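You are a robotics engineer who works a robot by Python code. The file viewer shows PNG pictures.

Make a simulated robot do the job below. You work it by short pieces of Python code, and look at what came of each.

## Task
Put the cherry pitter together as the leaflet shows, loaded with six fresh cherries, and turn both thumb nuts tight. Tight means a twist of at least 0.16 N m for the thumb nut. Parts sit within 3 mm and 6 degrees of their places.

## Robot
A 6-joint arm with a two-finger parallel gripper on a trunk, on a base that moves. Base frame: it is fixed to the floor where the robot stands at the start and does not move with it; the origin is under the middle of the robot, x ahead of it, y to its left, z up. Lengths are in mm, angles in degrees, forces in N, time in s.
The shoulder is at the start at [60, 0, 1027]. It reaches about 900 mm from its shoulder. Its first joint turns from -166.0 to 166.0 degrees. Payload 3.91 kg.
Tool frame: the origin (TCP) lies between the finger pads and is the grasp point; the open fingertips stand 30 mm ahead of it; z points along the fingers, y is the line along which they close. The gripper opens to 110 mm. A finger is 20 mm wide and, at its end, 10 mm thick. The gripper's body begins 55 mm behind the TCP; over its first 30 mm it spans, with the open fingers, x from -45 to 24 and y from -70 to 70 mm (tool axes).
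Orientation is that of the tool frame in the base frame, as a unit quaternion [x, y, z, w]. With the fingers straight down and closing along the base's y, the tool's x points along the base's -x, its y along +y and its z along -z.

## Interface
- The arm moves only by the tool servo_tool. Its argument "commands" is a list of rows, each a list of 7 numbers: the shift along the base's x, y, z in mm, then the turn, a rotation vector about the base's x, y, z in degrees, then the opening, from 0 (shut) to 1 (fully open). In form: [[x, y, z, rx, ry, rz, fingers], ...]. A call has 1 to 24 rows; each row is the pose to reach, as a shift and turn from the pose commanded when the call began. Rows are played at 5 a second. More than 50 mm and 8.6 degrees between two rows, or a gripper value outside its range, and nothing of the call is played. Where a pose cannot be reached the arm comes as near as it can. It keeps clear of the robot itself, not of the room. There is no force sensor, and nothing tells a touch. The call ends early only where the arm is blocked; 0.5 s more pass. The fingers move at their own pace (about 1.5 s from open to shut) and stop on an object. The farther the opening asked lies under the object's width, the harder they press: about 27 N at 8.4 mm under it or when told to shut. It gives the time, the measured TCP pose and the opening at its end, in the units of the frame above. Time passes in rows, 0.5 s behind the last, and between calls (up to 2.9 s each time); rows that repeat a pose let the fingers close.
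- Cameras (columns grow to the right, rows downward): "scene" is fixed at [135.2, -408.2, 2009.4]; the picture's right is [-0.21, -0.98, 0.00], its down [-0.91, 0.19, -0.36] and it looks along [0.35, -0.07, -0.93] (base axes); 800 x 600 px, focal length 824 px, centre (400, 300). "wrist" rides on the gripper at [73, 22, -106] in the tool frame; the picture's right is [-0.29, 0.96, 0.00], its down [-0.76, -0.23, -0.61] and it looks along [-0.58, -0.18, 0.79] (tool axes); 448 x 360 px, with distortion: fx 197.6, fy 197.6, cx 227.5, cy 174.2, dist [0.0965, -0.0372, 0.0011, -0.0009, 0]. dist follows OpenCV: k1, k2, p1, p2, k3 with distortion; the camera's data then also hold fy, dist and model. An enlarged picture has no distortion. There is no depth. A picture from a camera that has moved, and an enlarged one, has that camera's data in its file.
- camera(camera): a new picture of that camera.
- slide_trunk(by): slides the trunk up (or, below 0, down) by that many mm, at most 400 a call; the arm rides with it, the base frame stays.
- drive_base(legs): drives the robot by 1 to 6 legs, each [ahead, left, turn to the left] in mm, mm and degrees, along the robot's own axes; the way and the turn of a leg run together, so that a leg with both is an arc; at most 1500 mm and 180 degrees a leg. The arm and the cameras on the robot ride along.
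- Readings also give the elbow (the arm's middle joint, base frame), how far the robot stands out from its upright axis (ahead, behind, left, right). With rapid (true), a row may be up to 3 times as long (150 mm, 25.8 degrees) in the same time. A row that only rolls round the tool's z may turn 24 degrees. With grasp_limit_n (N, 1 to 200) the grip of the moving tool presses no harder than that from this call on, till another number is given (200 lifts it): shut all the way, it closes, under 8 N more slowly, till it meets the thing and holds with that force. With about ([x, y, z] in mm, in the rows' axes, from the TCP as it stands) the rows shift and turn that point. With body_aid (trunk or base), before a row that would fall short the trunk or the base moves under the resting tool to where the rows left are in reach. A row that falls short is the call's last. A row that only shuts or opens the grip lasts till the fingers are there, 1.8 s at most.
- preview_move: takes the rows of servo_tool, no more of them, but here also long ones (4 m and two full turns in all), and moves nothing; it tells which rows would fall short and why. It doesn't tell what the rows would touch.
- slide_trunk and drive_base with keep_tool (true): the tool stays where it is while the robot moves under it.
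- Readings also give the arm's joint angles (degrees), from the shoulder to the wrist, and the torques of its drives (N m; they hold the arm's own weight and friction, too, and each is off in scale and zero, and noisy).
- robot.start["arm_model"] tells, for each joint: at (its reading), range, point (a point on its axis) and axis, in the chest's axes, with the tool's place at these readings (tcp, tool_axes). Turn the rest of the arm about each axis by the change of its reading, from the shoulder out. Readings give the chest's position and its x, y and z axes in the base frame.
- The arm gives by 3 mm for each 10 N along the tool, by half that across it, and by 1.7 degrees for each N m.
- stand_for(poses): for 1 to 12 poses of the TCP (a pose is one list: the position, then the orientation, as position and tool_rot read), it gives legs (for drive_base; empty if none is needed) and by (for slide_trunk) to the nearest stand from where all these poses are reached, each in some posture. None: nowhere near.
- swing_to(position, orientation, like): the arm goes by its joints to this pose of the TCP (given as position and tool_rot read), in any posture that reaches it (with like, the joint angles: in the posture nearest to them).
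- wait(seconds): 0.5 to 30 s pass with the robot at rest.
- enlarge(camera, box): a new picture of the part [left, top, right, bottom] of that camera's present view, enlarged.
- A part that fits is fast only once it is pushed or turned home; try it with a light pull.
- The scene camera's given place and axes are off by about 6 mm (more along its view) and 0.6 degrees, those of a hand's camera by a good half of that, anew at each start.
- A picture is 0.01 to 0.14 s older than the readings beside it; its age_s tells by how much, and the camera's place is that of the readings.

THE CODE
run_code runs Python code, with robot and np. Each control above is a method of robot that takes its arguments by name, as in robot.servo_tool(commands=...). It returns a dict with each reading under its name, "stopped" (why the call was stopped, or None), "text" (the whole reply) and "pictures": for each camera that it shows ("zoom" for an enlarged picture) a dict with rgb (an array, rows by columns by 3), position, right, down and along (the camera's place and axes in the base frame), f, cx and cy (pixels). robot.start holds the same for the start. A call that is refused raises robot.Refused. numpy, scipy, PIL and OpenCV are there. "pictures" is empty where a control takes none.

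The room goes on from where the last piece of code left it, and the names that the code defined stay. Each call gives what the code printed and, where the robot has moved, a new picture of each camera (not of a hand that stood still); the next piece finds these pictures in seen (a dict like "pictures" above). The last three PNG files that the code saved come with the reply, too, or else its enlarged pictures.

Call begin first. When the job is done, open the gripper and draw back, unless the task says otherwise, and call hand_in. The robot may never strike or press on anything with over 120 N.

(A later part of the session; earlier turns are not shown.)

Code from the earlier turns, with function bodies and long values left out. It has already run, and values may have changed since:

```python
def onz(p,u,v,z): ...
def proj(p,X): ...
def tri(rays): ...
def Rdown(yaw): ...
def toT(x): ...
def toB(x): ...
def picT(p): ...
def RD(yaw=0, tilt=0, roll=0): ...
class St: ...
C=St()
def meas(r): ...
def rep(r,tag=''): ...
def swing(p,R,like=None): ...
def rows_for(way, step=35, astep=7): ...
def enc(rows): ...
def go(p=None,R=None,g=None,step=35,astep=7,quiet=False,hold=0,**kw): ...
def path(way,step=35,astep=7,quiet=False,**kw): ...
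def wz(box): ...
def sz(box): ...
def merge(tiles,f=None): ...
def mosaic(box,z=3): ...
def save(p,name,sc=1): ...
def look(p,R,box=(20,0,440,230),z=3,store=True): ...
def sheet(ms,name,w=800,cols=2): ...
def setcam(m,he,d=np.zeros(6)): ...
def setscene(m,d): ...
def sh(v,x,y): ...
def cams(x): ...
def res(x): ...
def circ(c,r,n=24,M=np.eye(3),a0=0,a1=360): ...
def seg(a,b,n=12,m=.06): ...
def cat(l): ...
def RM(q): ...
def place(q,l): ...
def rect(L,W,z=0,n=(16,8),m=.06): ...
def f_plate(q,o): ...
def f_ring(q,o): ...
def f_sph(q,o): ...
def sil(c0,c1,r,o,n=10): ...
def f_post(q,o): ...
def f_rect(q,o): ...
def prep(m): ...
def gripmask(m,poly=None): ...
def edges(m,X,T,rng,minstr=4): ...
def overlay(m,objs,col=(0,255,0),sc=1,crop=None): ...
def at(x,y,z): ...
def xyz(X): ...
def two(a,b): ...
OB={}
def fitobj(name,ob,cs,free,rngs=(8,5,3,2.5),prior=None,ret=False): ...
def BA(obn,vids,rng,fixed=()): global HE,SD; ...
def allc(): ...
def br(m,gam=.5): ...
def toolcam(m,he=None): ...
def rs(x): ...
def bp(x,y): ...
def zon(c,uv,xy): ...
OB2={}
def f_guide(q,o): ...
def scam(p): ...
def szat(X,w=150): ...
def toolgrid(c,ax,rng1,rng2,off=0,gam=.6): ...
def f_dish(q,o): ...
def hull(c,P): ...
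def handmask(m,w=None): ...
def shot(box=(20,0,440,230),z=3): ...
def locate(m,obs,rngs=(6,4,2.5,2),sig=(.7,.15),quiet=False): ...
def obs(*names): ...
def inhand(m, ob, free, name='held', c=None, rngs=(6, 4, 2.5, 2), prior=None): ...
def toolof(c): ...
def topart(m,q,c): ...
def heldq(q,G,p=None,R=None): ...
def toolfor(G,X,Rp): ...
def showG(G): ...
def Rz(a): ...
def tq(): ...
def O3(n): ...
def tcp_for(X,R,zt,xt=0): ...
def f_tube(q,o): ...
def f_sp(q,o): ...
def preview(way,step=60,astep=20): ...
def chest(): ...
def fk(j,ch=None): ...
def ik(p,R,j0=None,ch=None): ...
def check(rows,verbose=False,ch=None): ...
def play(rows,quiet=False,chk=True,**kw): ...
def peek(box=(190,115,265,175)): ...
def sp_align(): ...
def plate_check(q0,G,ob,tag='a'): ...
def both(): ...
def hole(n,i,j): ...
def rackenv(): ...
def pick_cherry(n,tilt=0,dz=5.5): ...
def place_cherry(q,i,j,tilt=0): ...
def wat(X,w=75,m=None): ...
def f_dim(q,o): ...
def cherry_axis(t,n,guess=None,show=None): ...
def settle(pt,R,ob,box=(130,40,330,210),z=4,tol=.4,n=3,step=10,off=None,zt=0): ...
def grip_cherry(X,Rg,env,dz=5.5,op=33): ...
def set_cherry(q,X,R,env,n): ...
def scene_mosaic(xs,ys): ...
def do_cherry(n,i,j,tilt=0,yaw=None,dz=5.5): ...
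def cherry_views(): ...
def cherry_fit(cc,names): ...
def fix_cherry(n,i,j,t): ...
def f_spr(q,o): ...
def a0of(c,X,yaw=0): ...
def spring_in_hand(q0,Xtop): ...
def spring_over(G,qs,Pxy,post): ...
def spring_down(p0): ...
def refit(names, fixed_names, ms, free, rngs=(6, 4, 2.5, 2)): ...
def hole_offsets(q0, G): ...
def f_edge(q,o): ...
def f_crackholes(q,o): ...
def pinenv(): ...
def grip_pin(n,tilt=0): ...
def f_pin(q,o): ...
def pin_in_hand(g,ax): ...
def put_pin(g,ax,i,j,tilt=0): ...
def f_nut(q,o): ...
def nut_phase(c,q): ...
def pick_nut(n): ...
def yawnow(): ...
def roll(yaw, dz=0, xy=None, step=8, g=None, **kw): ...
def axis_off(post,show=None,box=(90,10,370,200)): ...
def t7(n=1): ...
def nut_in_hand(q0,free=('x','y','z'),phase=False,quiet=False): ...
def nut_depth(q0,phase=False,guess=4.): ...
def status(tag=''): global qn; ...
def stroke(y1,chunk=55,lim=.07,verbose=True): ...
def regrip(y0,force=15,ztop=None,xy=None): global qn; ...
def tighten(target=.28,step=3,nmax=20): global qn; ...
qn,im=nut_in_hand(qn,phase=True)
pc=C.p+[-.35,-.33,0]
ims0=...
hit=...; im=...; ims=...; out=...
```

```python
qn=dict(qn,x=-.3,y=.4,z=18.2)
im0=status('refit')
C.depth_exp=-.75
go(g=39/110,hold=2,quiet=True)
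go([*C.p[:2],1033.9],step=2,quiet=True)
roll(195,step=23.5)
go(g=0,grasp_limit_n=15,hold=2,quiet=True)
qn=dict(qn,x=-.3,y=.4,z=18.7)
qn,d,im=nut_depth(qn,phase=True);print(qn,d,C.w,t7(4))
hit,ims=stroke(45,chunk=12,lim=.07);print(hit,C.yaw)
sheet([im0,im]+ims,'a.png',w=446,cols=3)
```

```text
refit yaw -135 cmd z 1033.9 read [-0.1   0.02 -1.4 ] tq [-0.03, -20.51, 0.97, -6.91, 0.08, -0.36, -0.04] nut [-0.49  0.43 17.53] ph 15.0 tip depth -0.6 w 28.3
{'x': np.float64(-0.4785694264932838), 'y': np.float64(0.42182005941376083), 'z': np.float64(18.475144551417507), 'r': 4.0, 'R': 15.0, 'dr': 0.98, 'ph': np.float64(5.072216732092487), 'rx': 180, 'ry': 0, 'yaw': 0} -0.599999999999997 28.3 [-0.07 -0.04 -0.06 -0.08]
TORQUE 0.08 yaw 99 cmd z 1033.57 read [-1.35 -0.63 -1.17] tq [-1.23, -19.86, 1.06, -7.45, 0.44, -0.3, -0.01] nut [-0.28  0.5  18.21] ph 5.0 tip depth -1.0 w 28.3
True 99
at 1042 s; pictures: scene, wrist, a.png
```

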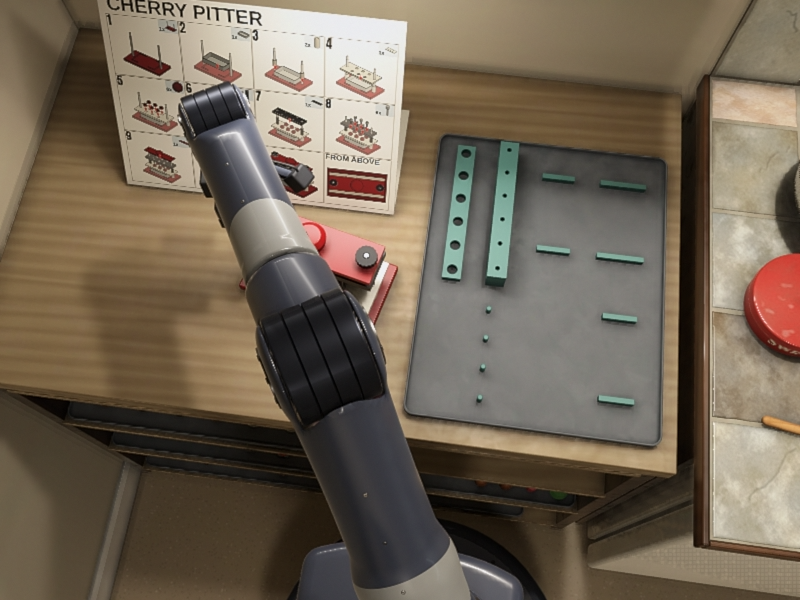

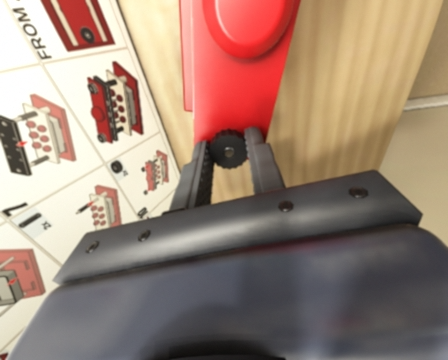

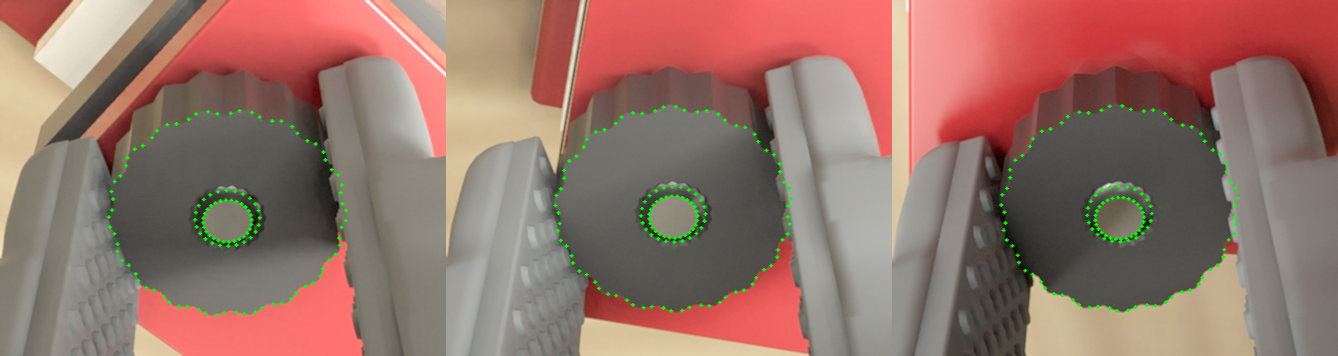

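```python
im=tighten(target=.25,step=4,nmax=12);save(im,'a.png')
```

```text
yaw 95 T [0.1  0.07 0.09 0.07 0.04] mean 0.075 ph 5.1 depth -1.0 rot err 0.23 w 28.3
yaw 91 T [0.15 0.17 0.14 0.11 0.12] mean 0.137 ph 5.1 depth -1.0 rot err 0.38 w 28.3
yaw 87 T [0.17 0.2  0.15 0.14 0.15] mean 0.163 ph 5.5 depth -1.2 rot err 0.28 w 28.3
yaw 83 T [0.29 0.2  0.17 0.17 0.11] mean 0.185 ph 6.3 depth -1.3 rot err -0.04 w 28.6
yaw 79 T [0.3  0.3  0.21 0.2  0.12] mean 0.223 ph 7.0 depth -1.3 rot err 0.46 w 28.7
yaw 75 T [0.28 0.24 0.18 0.21 0.21] mean 0.223 ph 10.1 depth -1.3 rot err 0.41 w 28.7
yaw 71 T [0.26 0.24 0.18 0.24 0.17] mean 0.217 ph 14.0 depth -1.4 rot err 0.41 w 28.9
yaw 67 T [0.21 0.24 0.21 0.17 0.15] mean 0.193 ph 13.3 depth -2.1 rot err 0.36 w 29.4
yaw 63 T [0.18 0.15 0.15 0.17 0.17] mean 0.165 ph 17.3 depth -2.1 rot err 0.36 w 29.2
yaw 59 T [0.14 0.07 0.15 0.12 0.07] mean 0.109 ph 1.2 depth -2.0 rot err 0.55 w 28.9
yaw 55 T [ 0.01  0.06  0.03 -0.01 -0.04] mean 0.009 ph 19.2 depth -1.4 rot err -0.16 w 28.9
yaw 51 T [0.29 0.24 0.26 0.18 0.17] mean 0.225 ph 14.3 depth -1.4 rot err -0.0 w 28.5
at 1076 s; pictures: scene, wrist, a.png
```

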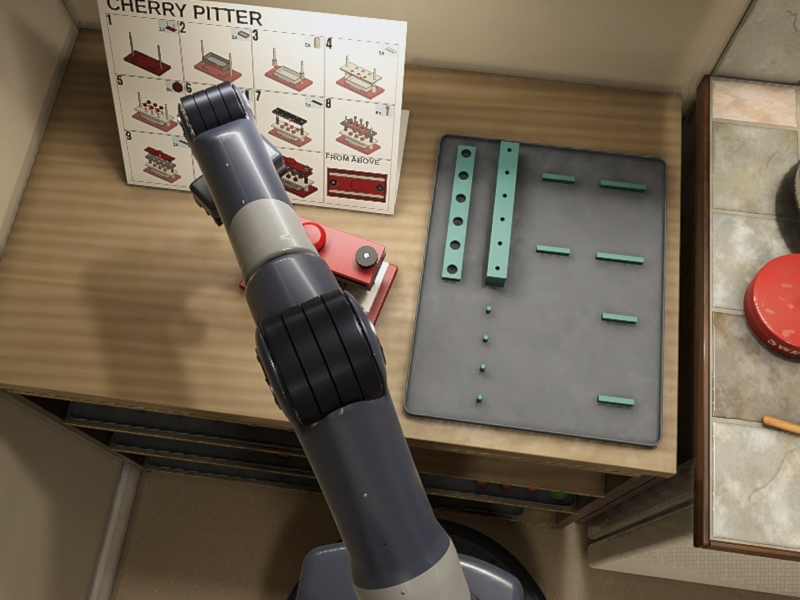

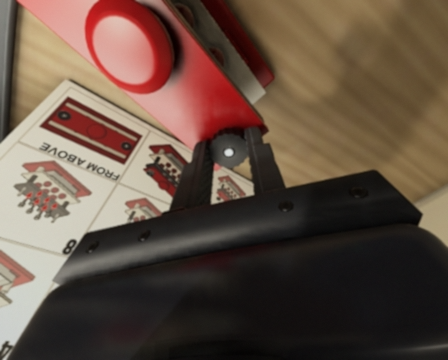

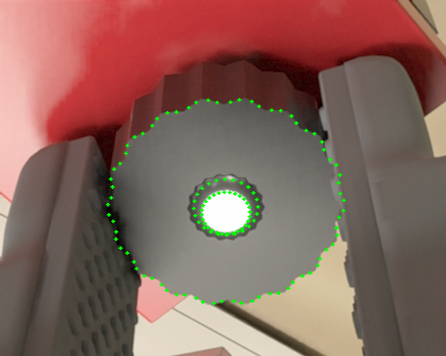

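```python
go(g=39/110,hold=2,quiet=True)
roll(191,step=23.5)
b=t7(5);print('free',b,b.mean())
qn=dict(qn,x=-.3,y=.4,z=19.)
qn,d,im0=nut_depth(qn,phase=True);print('open',{k:round(qn[k],2) for k in ['x','y','z','ph']},d)
save(im0,'a.png')
```

```text
free [-0.08 -0.04 -0.04 -0.05 -0.07] -0.05600000000000001
open {'x': np.float64(-0.26), 'y': np.float64(0.8), 'z': np.float64(19.64), 'ph': np.float64(14.39)} -0.9999999999999973
at 1080 s; pictures: scene, wrist, a.png
```

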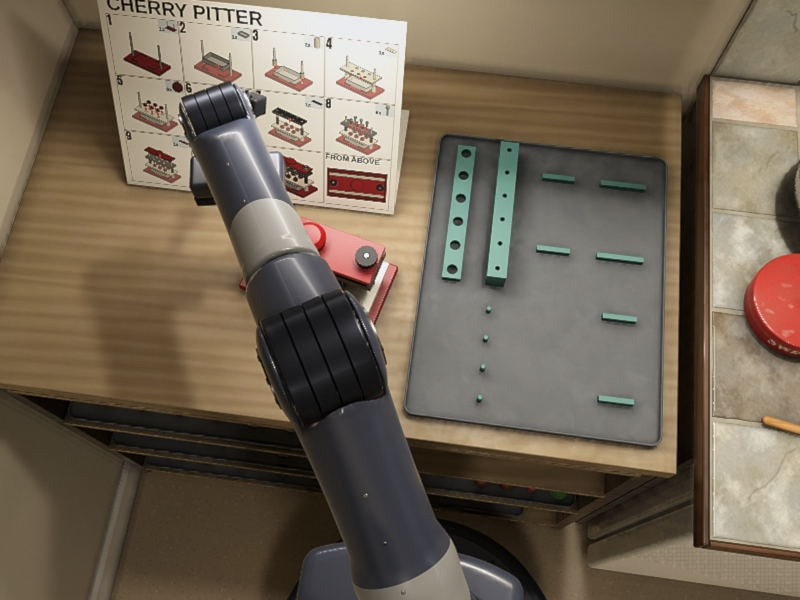

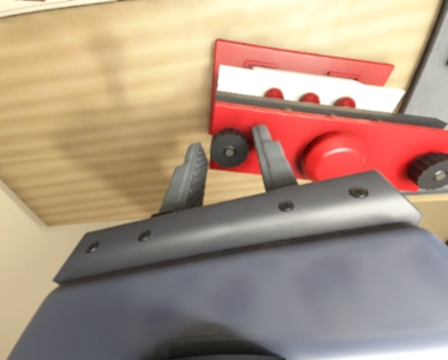

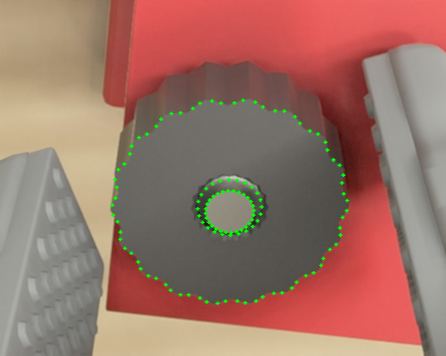

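```python
go(C.p+[0,0,-.8],step=1,quiet=True)
go(g=0,grasp_limit_n=21,hold=2,quiet=True)
qn=dict(qn,x=-.3,y=.4,z=18.9)
qn,d,im0=nut_depth(qn,phase=True);print('closed',{k:round(qn[k],2) for k in ['x','y','z','ph']},d,C.w,t7(4)+.06)
im=tighten(target=.28,step=2,nmax=5)
sheet([im0,im],'a.png',w=446)
```

```text
closed {'x': np.float64(-0.1), 'y': np.float64(0.7), 'z': np.float64(17.9), 'ph': np.float64(-0.84)} -1.799999999999998 29.0 [ 0.    0.02 -0.02 -0.01]
yaw 189 T [0.26 0.29 0.3  0.27 0.21] mean 0.263 ph 15.5 depth -1.0 rot err 0.56 w 29.0
yaw 187 T [0.28 0.29 0.24 0.21 0.21] mean 0.243 ph 17.5 depth -1.0 rot err 0.14 w 29.2
yaw 185 T [0.29 0.27 0.21 0.21 0.17] mean 0.229 ph 19.1 depth -1.1 rot err 0.53 w 29.1
yaw 183 T [0.27 0.27 0.29 0.21 0.24] mean 0.253 ph 1.1 depth -1.1 rot err 0.69 w 29.1
yaw 181 T [0.17 0.18 0.21 0.18 0.18] mean 0.187 ph 3.2 depth -1.1 rot err 0.37 w 29.1
at 1097 s; pictures: scene, wrist, a.png
```

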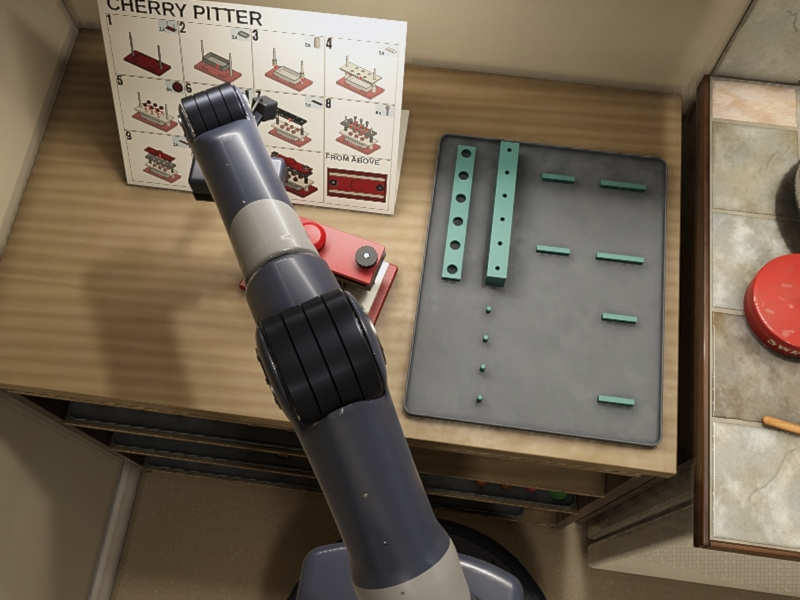

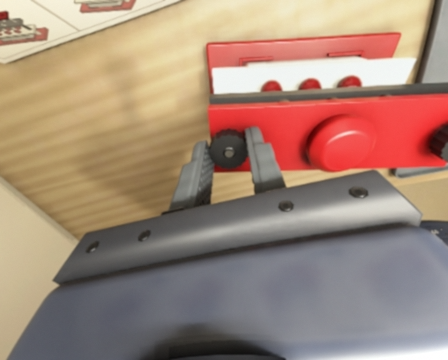

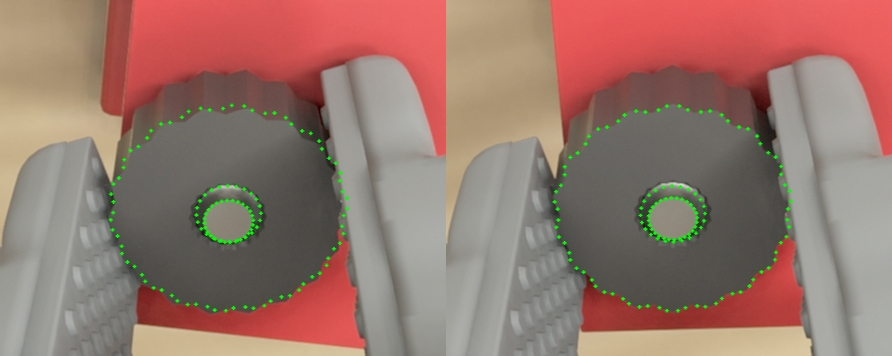

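```python
go(g=41/110,hold=2,quiet=True)
qn,d,im0=nut_depth(dict(qn,x=-.3,y=.6,z=18.9),phase=True);print('left open',{k:round(qn[k],2) for k in ['x','y','z','ph']},d)
go([*C.p[:2],1085],step=15,quiet=True)
roll(170,step=11)
go([702.9,-233.0,1085],step=35,quiet=True)
go([702.9,-233.0,1050],step=15,quiet=True,hold=1)
print('off',axis_off('pR'),C.r['joint angles'])
save(shot((170,100,290,196),4),'a.png')
```

```text
left open {'x': np.float64(-0.34), 'y': np.float64(0.54), 'z': np.float64(18.05), 'ph': np.float64(3.84)} -0.9999999999999973
off [0.31 0.92 2.26] [-18.1, 34.0, 0.0, 75.7, -0.2, 70.4, -152.4]
at 1102 s; pictures: scene, wrist, a.png
```

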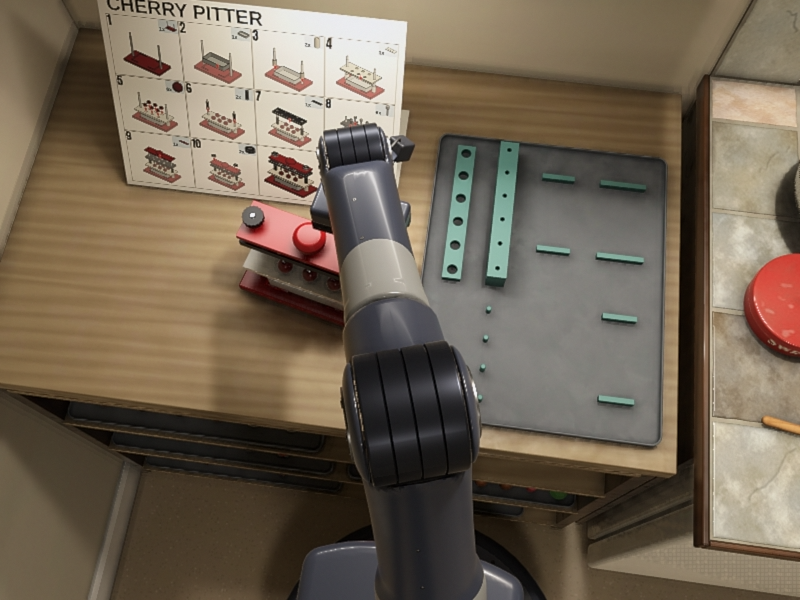

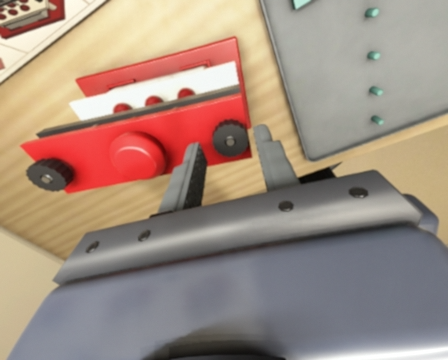

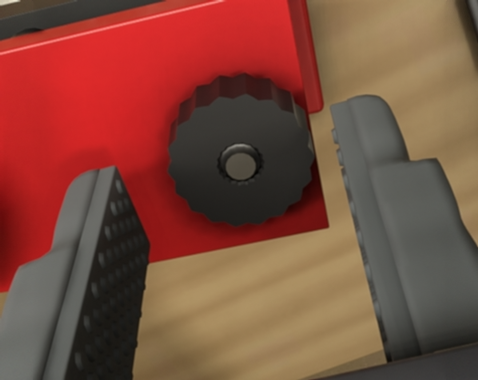

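```python
go([702.9,-233.3,1032.8],step=6,quiet=True,hold=1)
b=t7(5);print('free',b,b.mean())
qn,d,im0=nut_depth(dict(qn,x=-.3,y=.6,z=19.),phase=True);print('right open',{k:round(qn[k],2) for k in ['x','y','z','ph']},d)
go(g=0,grasp_limit_n=21,hold=2,quiet=True)
qn,d,im1=nut_depth(dict(qn,y=.4),phase=True);print('closed',{k:round(qn[k],2) for k in ['x','y','z','ph']},d,C.w,t7(4)+.06)
im=tighten(target=.27,step=2,nmax=4)
sheet([im0,im1,im],'a.png',w=446,cols=3)
```

```text
free [-0.09 -0.08 -0.07 -0.08 -0.06] -0.076
right open {'x': np.float64(0.28), 'y': np.float64(0.69), 'z': np.float64(18.52), 'ph': np.float64(-0.39)} -0.9999999999999973
closed {'x': np.float64(0.53), 'y': np.float64(0.42), 'z': np.float64(18.08), 'ph': np.float64(19.35)} -1.0999999999999974 28.4 [0.01 0.03 0.07 0.16]
yaw 168 T [0.3  0.29 0.3  0.3  0.24] mean 0.283 ph 1.3 depth -1.1 rot err 0.35 w 28.6
at 1111 s; pictures: scene, wrist, a.png
```

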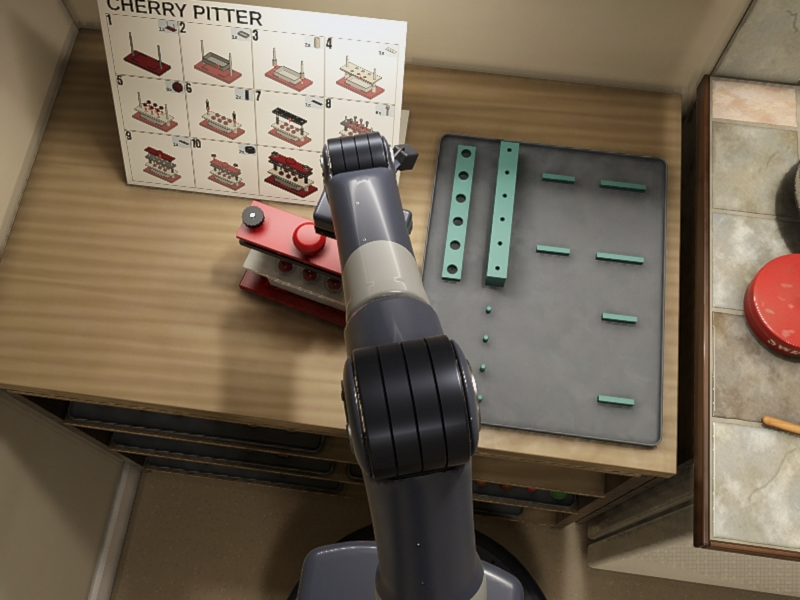

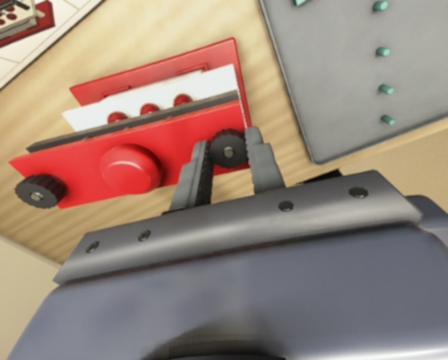

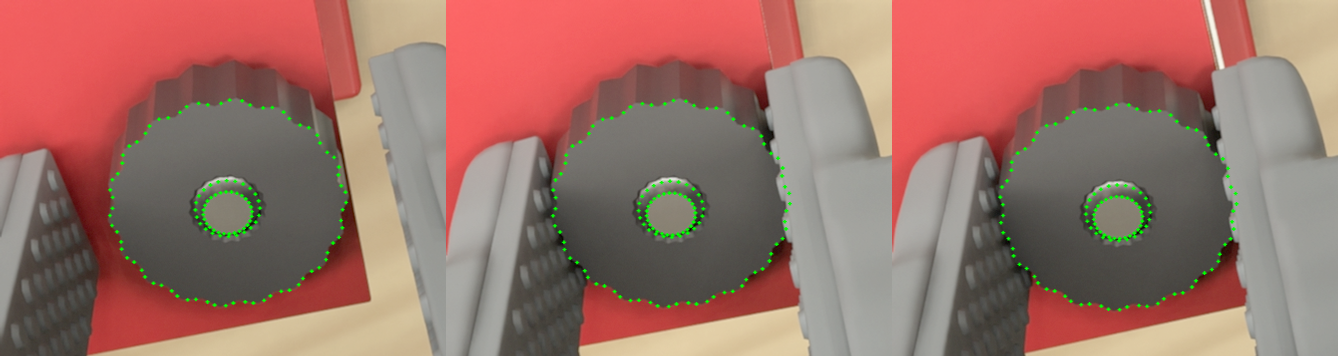

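```python
go(g=45/110,hold=2,quiet=True,grasp_limit_n=200)
go([*C.p[:2],1100],step=15,quiet=True)
roll(0,step=23)
go([600,-400,1150],step=40,g=1.0,quiet=True)
print(C.r['text'])
z=szat([722,-153,965],300) if False else None
```

```text
t: 1117.7
position: [434.3, -577.0, 1149.0]
tool_rot: [0.166, 0.986, 0.001, 0.002]
width: 109.7
joint angles: [3.3, 9.8, 0.0, 89.9, 0.2, 80.1, -3.8]
joint torques: [-0.3, -8.48, 0.93, -7.0, -0.05, -0.12, -0.03]
elbow: [132.7, -451.6, 1442.2]
joints allow a turn about the tool's z of: [170.0, -160.0]
trunk travel left (down, up): [-517.0, 73.0]
robot x, y, heading: [48.9, -417.2, -20.0]
stands out: [464.0, 296.0, 296.0, 296.0]
chest position: [45.8, -418.1, 1077.5]
chest axes: [[0.9423, -0.3348, -0.0003], [0.3348, 0.9423, -0.0004], [0.0004, 0.0003, 1.0]]
at 1118 s; pictures: scene, wrist
```

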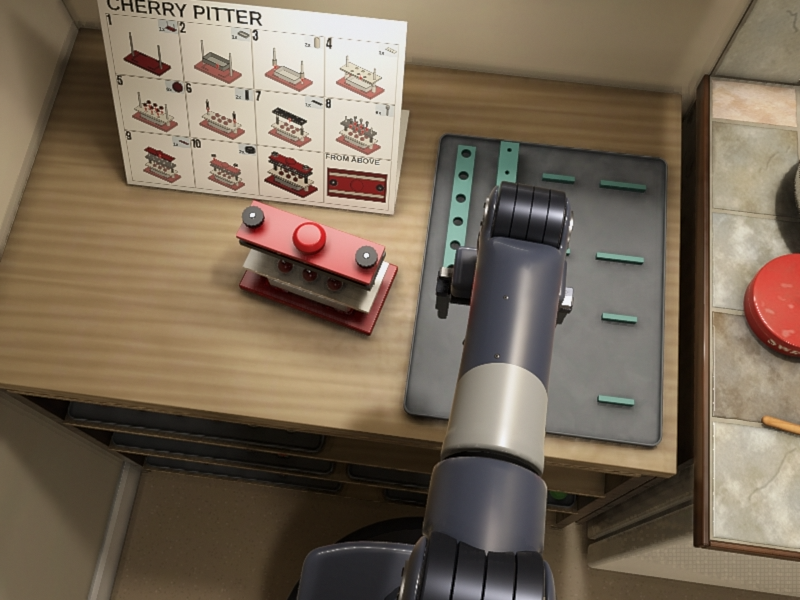

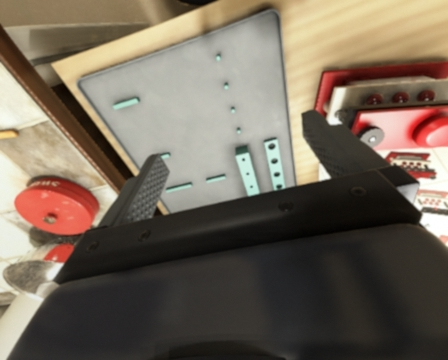

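```python
print({n:{k:round(float(v),1) for k,v in obs(n)[0][1].items()} for n in list(OB)+list(OB2) if n in('base','red','white','black','dish')})
print(list(OB),list(OB2))
a=robot.enlarge(camera='scene',box=[225,185,415,345])['pictures']['zoom']
b=robot.enlarge(camera='scene',box=[200,135,400,215])['pictures']['zoom']
save(a,'a.png');save(b,'b.png')
go([560,-125,1150],step=45,quiet=True)
go([565,-120,1060],RD(-13.6,25),step=30,quiet=True,hold=2);C.yaw=-13.6
print(C.r['stopped'],C.mp-C.p)
m1=shot((100,0,400,200),4);save(br(m1,.7),'c.png')
```

```text
{'white': {'x': 721.5, 'y': -154.4, 'z': 918.3, 'yaw': 76.4, 'rx': 0.0, 'ry': 0.0, 'L': 194.3, 'W': 80.0, 'd': 82.1, 'r': 5.7, 'hx': 38.0, 'hy': 19.0, 'hr': 7.9}, 'red': {'x': 721.9, 'y': -153.4, 'z': 998.6, 'yaw': 76.5, 'rx': 1.7, 'ry': -0.3, 'L': 194.1, 'W': 57.7, 'd': 82.1, 'r': 5.9}, 'black': {'x': 723.2, 'y': -153.9, 'z': 977.9, 'yaw': 76.4, 'rx': -0.1, 'ry': 0.1, 'L': 194.3, 'W': 58.0, 'd': 82.2, 'r': 5.7, 'hx': 38.0, 'hy': 19.0, 'hr': 3.5}, 'dish': {'x': 722.1, 'y': -153.8, 'z': 902.5, 'yaw': 76.2, 'rx': -0.2, 'ry': 0.3, 'L': 127.7, 'W': 77.7, 't': 2.4}, 'base': {'x': 722.5, 'y': -152.8, 'z': 876.8, 'yaw': 76.4, 'rx': 0.7, 'ry': 0.0, 'L': 206.8, 'W': 113.8}}
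['white', 'red', 'black', 'sp1', 'sp2', 'n1', 'n2', 'ch0', 'ch1', 'ch2', 'ch3', 'ch4', 'ch5', 'pin0', 'pin1', 'pin2', 'pin3', 'pin4', 'pin5', 's1', 's2', 'pL', 'pR', 'dish', 'base', 'c20', 'c22', 'c10', 'c12', 'c00', 'c02', 'whiteE', 'p20', 'p10', 'p00', 'p22', 'p02', 'p12', 'blackE'] ['prack', 'crack', 'gin', 'gout']
None [-1.03 -2.23  0.7 ]
at 1121 s; pictures: scene, wrist, a.png, b.png, c.png
```

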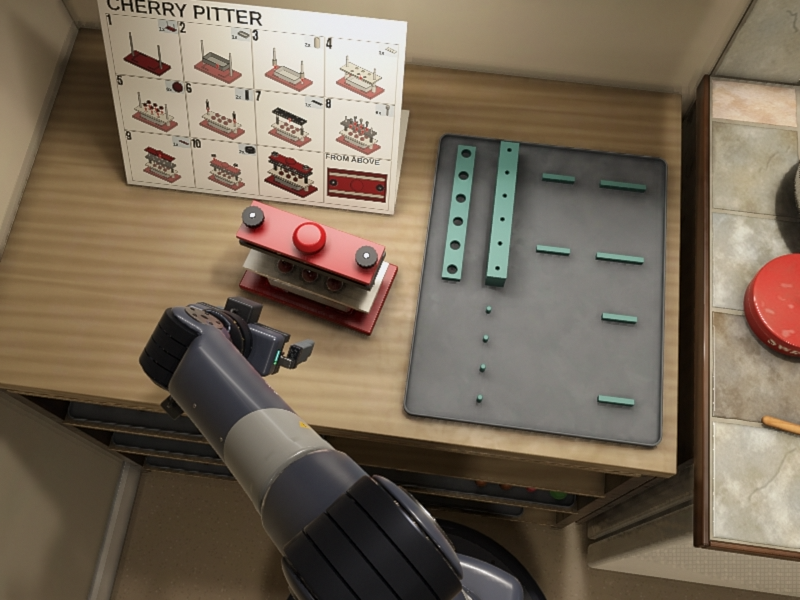

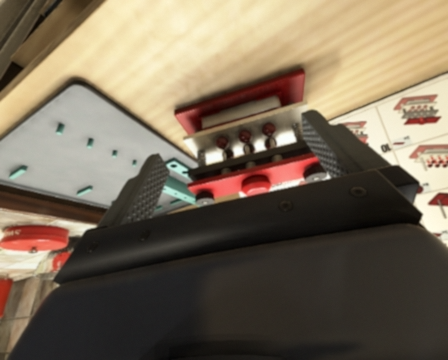

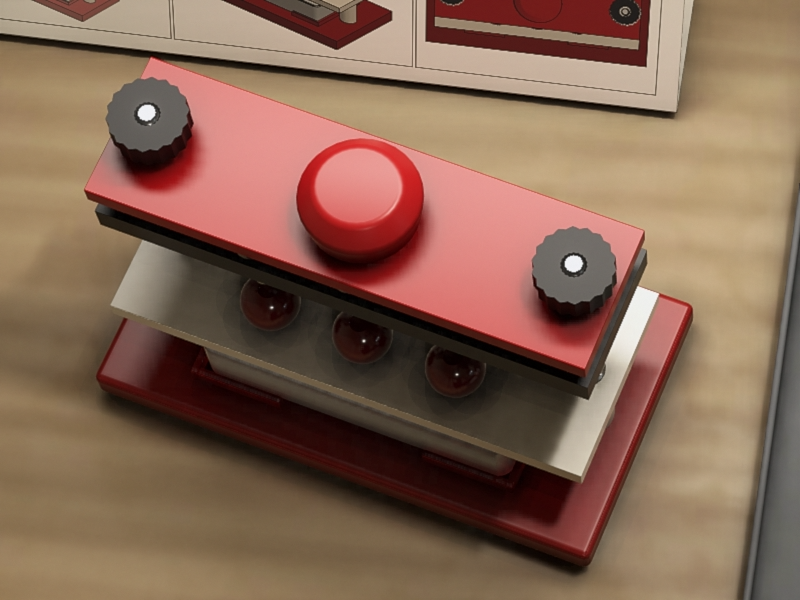

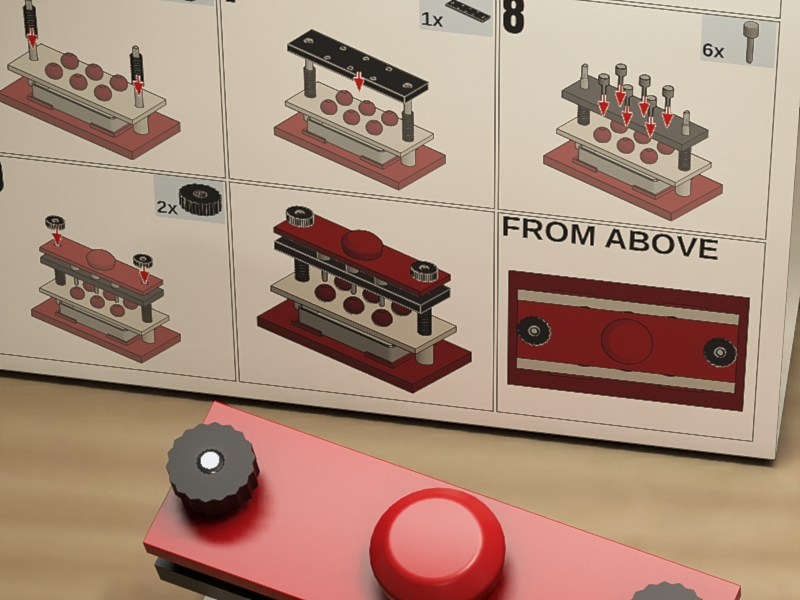

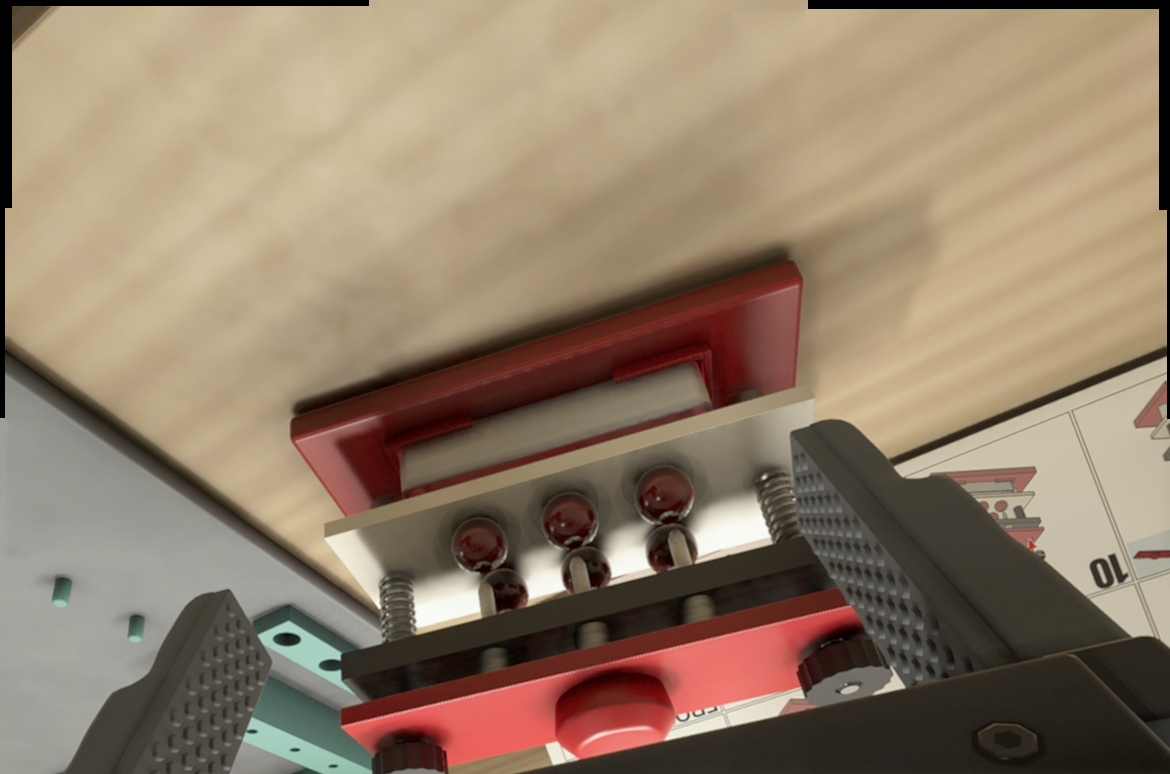

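```python
go([570,-121,1020],RD(-13.6,38),step=20,quiet=True,hold=2)
print(C.r['stopped'],C.mp-C.p)
m2=shot((120,40,370,200),4)
go([585,-175,1090],RD(0,20),step=25,quiet=True,hold=2);C.yaw=0
m3=shot((120,20,400,200),4)
ms=[m1,m2,m3]
for m in ms: locate(m,obs('base','white','red'),rngs=(14,8,5,3))
obs('red')[0][1].update(rx=0,ry=0,z=998)
cs=refit(['red','black','white'],['base'],ms,{'*':['x','y','z','yaw','rx','ry']},rngs=(6,4,2.5,2))
im=br(m2,.7);save(np.ascontiguousarray(im[::-1,::-1]),'a.png')
save(np.ascontiguousarray(overlay(dict(cs[1],rgb=br(cs[1],.7)),obs('red','black','white','base'))[::-1,::-1]),'b.png')
go([600,-400,1150],RD(0,0),step=40,quiet=True,hold=1);print(C.r['text'])
```

```text
None [ 0.29 -0.83  0.7 ]
locate [-0.31 -1.13  0.79 -0.12  0.23 -0.04] n 226 med 1.18 in 0.44
locate [-0.71  0.11  0.19 -0.09  0.08  0.11] n 200 med 0.86 in 0.56
locate [-0.66  0.16  1.18  0.05  0.    0.13] n 174 med 1.04 in 0.48
med 0.36
red {'x': 720.41, 'y': -152.22, 'z': 997.97, 'yaw': 76.72, 'rx': 0.1, 'ry': -0.12, 'L': 194.13, 'W': 57.71, 'd': 82.12, 'r': 5.86}
black {'x': 721.57, 'y': -152.7, 'z': 977.81, 'yaw': 76.55, 'rx': 1.21, 'ry': -0.06, 'L': 194.33, 'W': 58.03, 'd': 82.2, 'r': 5.69, 'hx': 38.03, 'hy': 19.01, 'hr': 3.54}
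white {'x': 720.05, 'y': -153.23, 'z': 918.49, 'yaw': 76.13, 'rx': 0.49, 'ry': 0.15, 'L': 194.3, 'W': 80.05, 'd': 82.11, 'r': 5.73, 'hx': 38.05, 'hy': 19.02, 'hr': 7.91}
t: 1126.2
position: [435.4, -575.6, 1150.0]
tool_rot: [0.168, 0.986, 0.001, 0.0]
width: 109.7
joint angles: [2.9, 9.8, 0.0, 89.9, 0.2, 80.2, -3.1]
joint torques: [-0.38, -8.39, 0.84, -7.09, 0.03, -0.09, -0.04]
elbow: [134.6, -454.8, 1440.0]
joints allow a turn about the tool's z of: [170.0, -170.0]
trunk travel left (down, up): [-517.0, 73.0]
robot x, y, heading: [48.9, -417.2, -20.0]
stands out: [464.0, 296.0, 296.0, 296.0]
chest position: [45.8, -417.8, 1078.0]
chest axes: [[0.9423, -0.3348, -0.0003], [0.3348, 0.9423, -0.0004], [0.0004, 0.0003, 1.0]]
at 1126 s; pictures: scene, wrist, a.png, b.png
```

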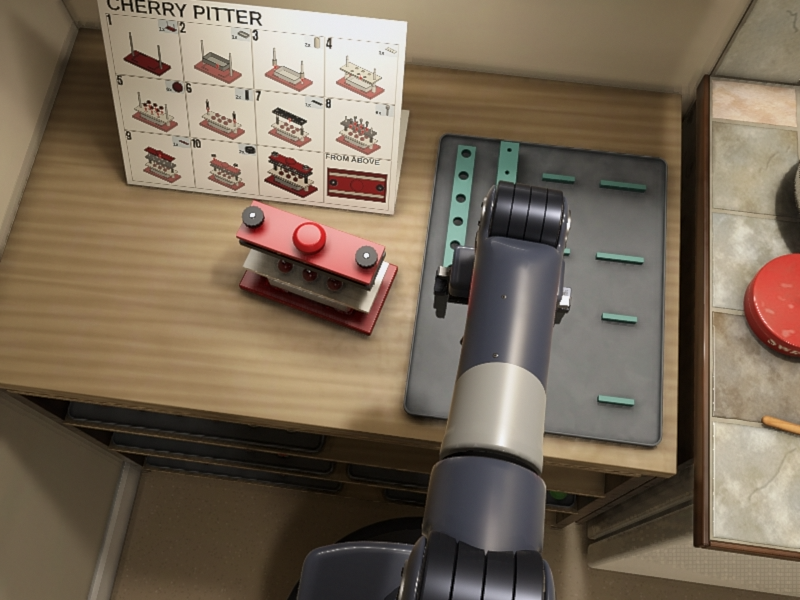

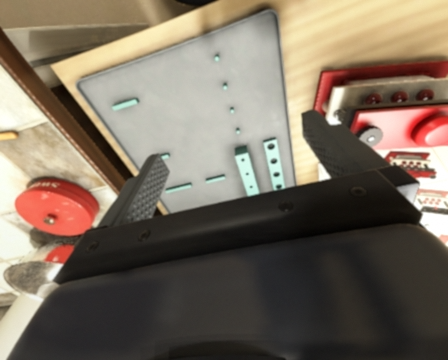

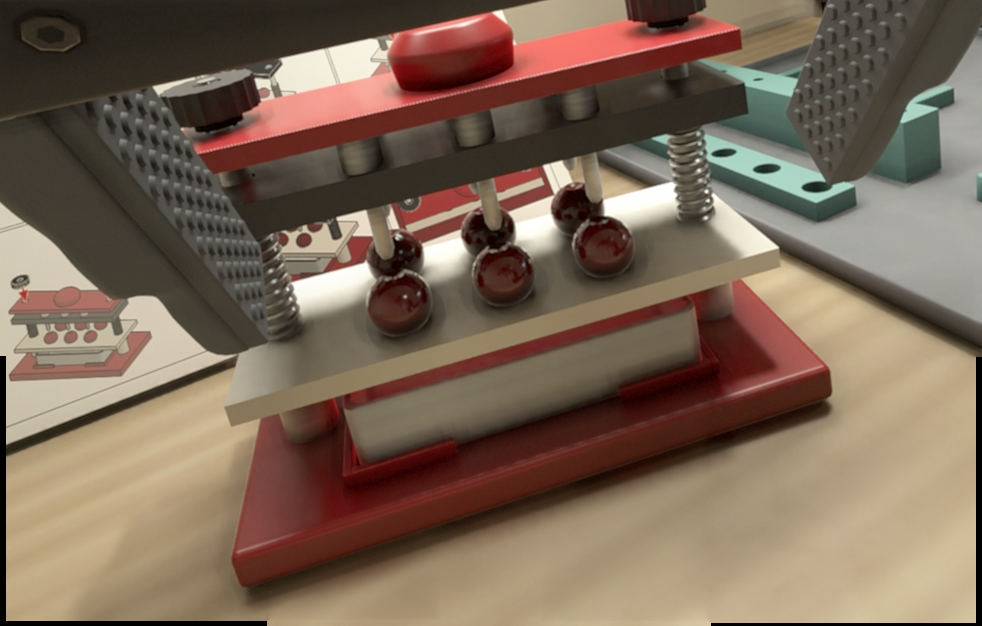

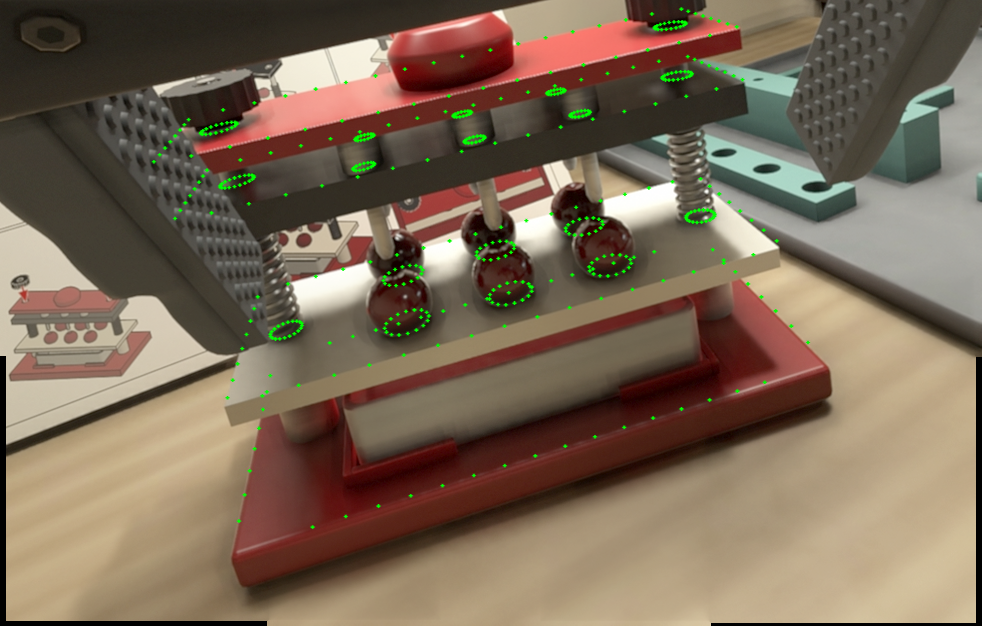

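Request:
hand_in()

```text
Handed in.
```

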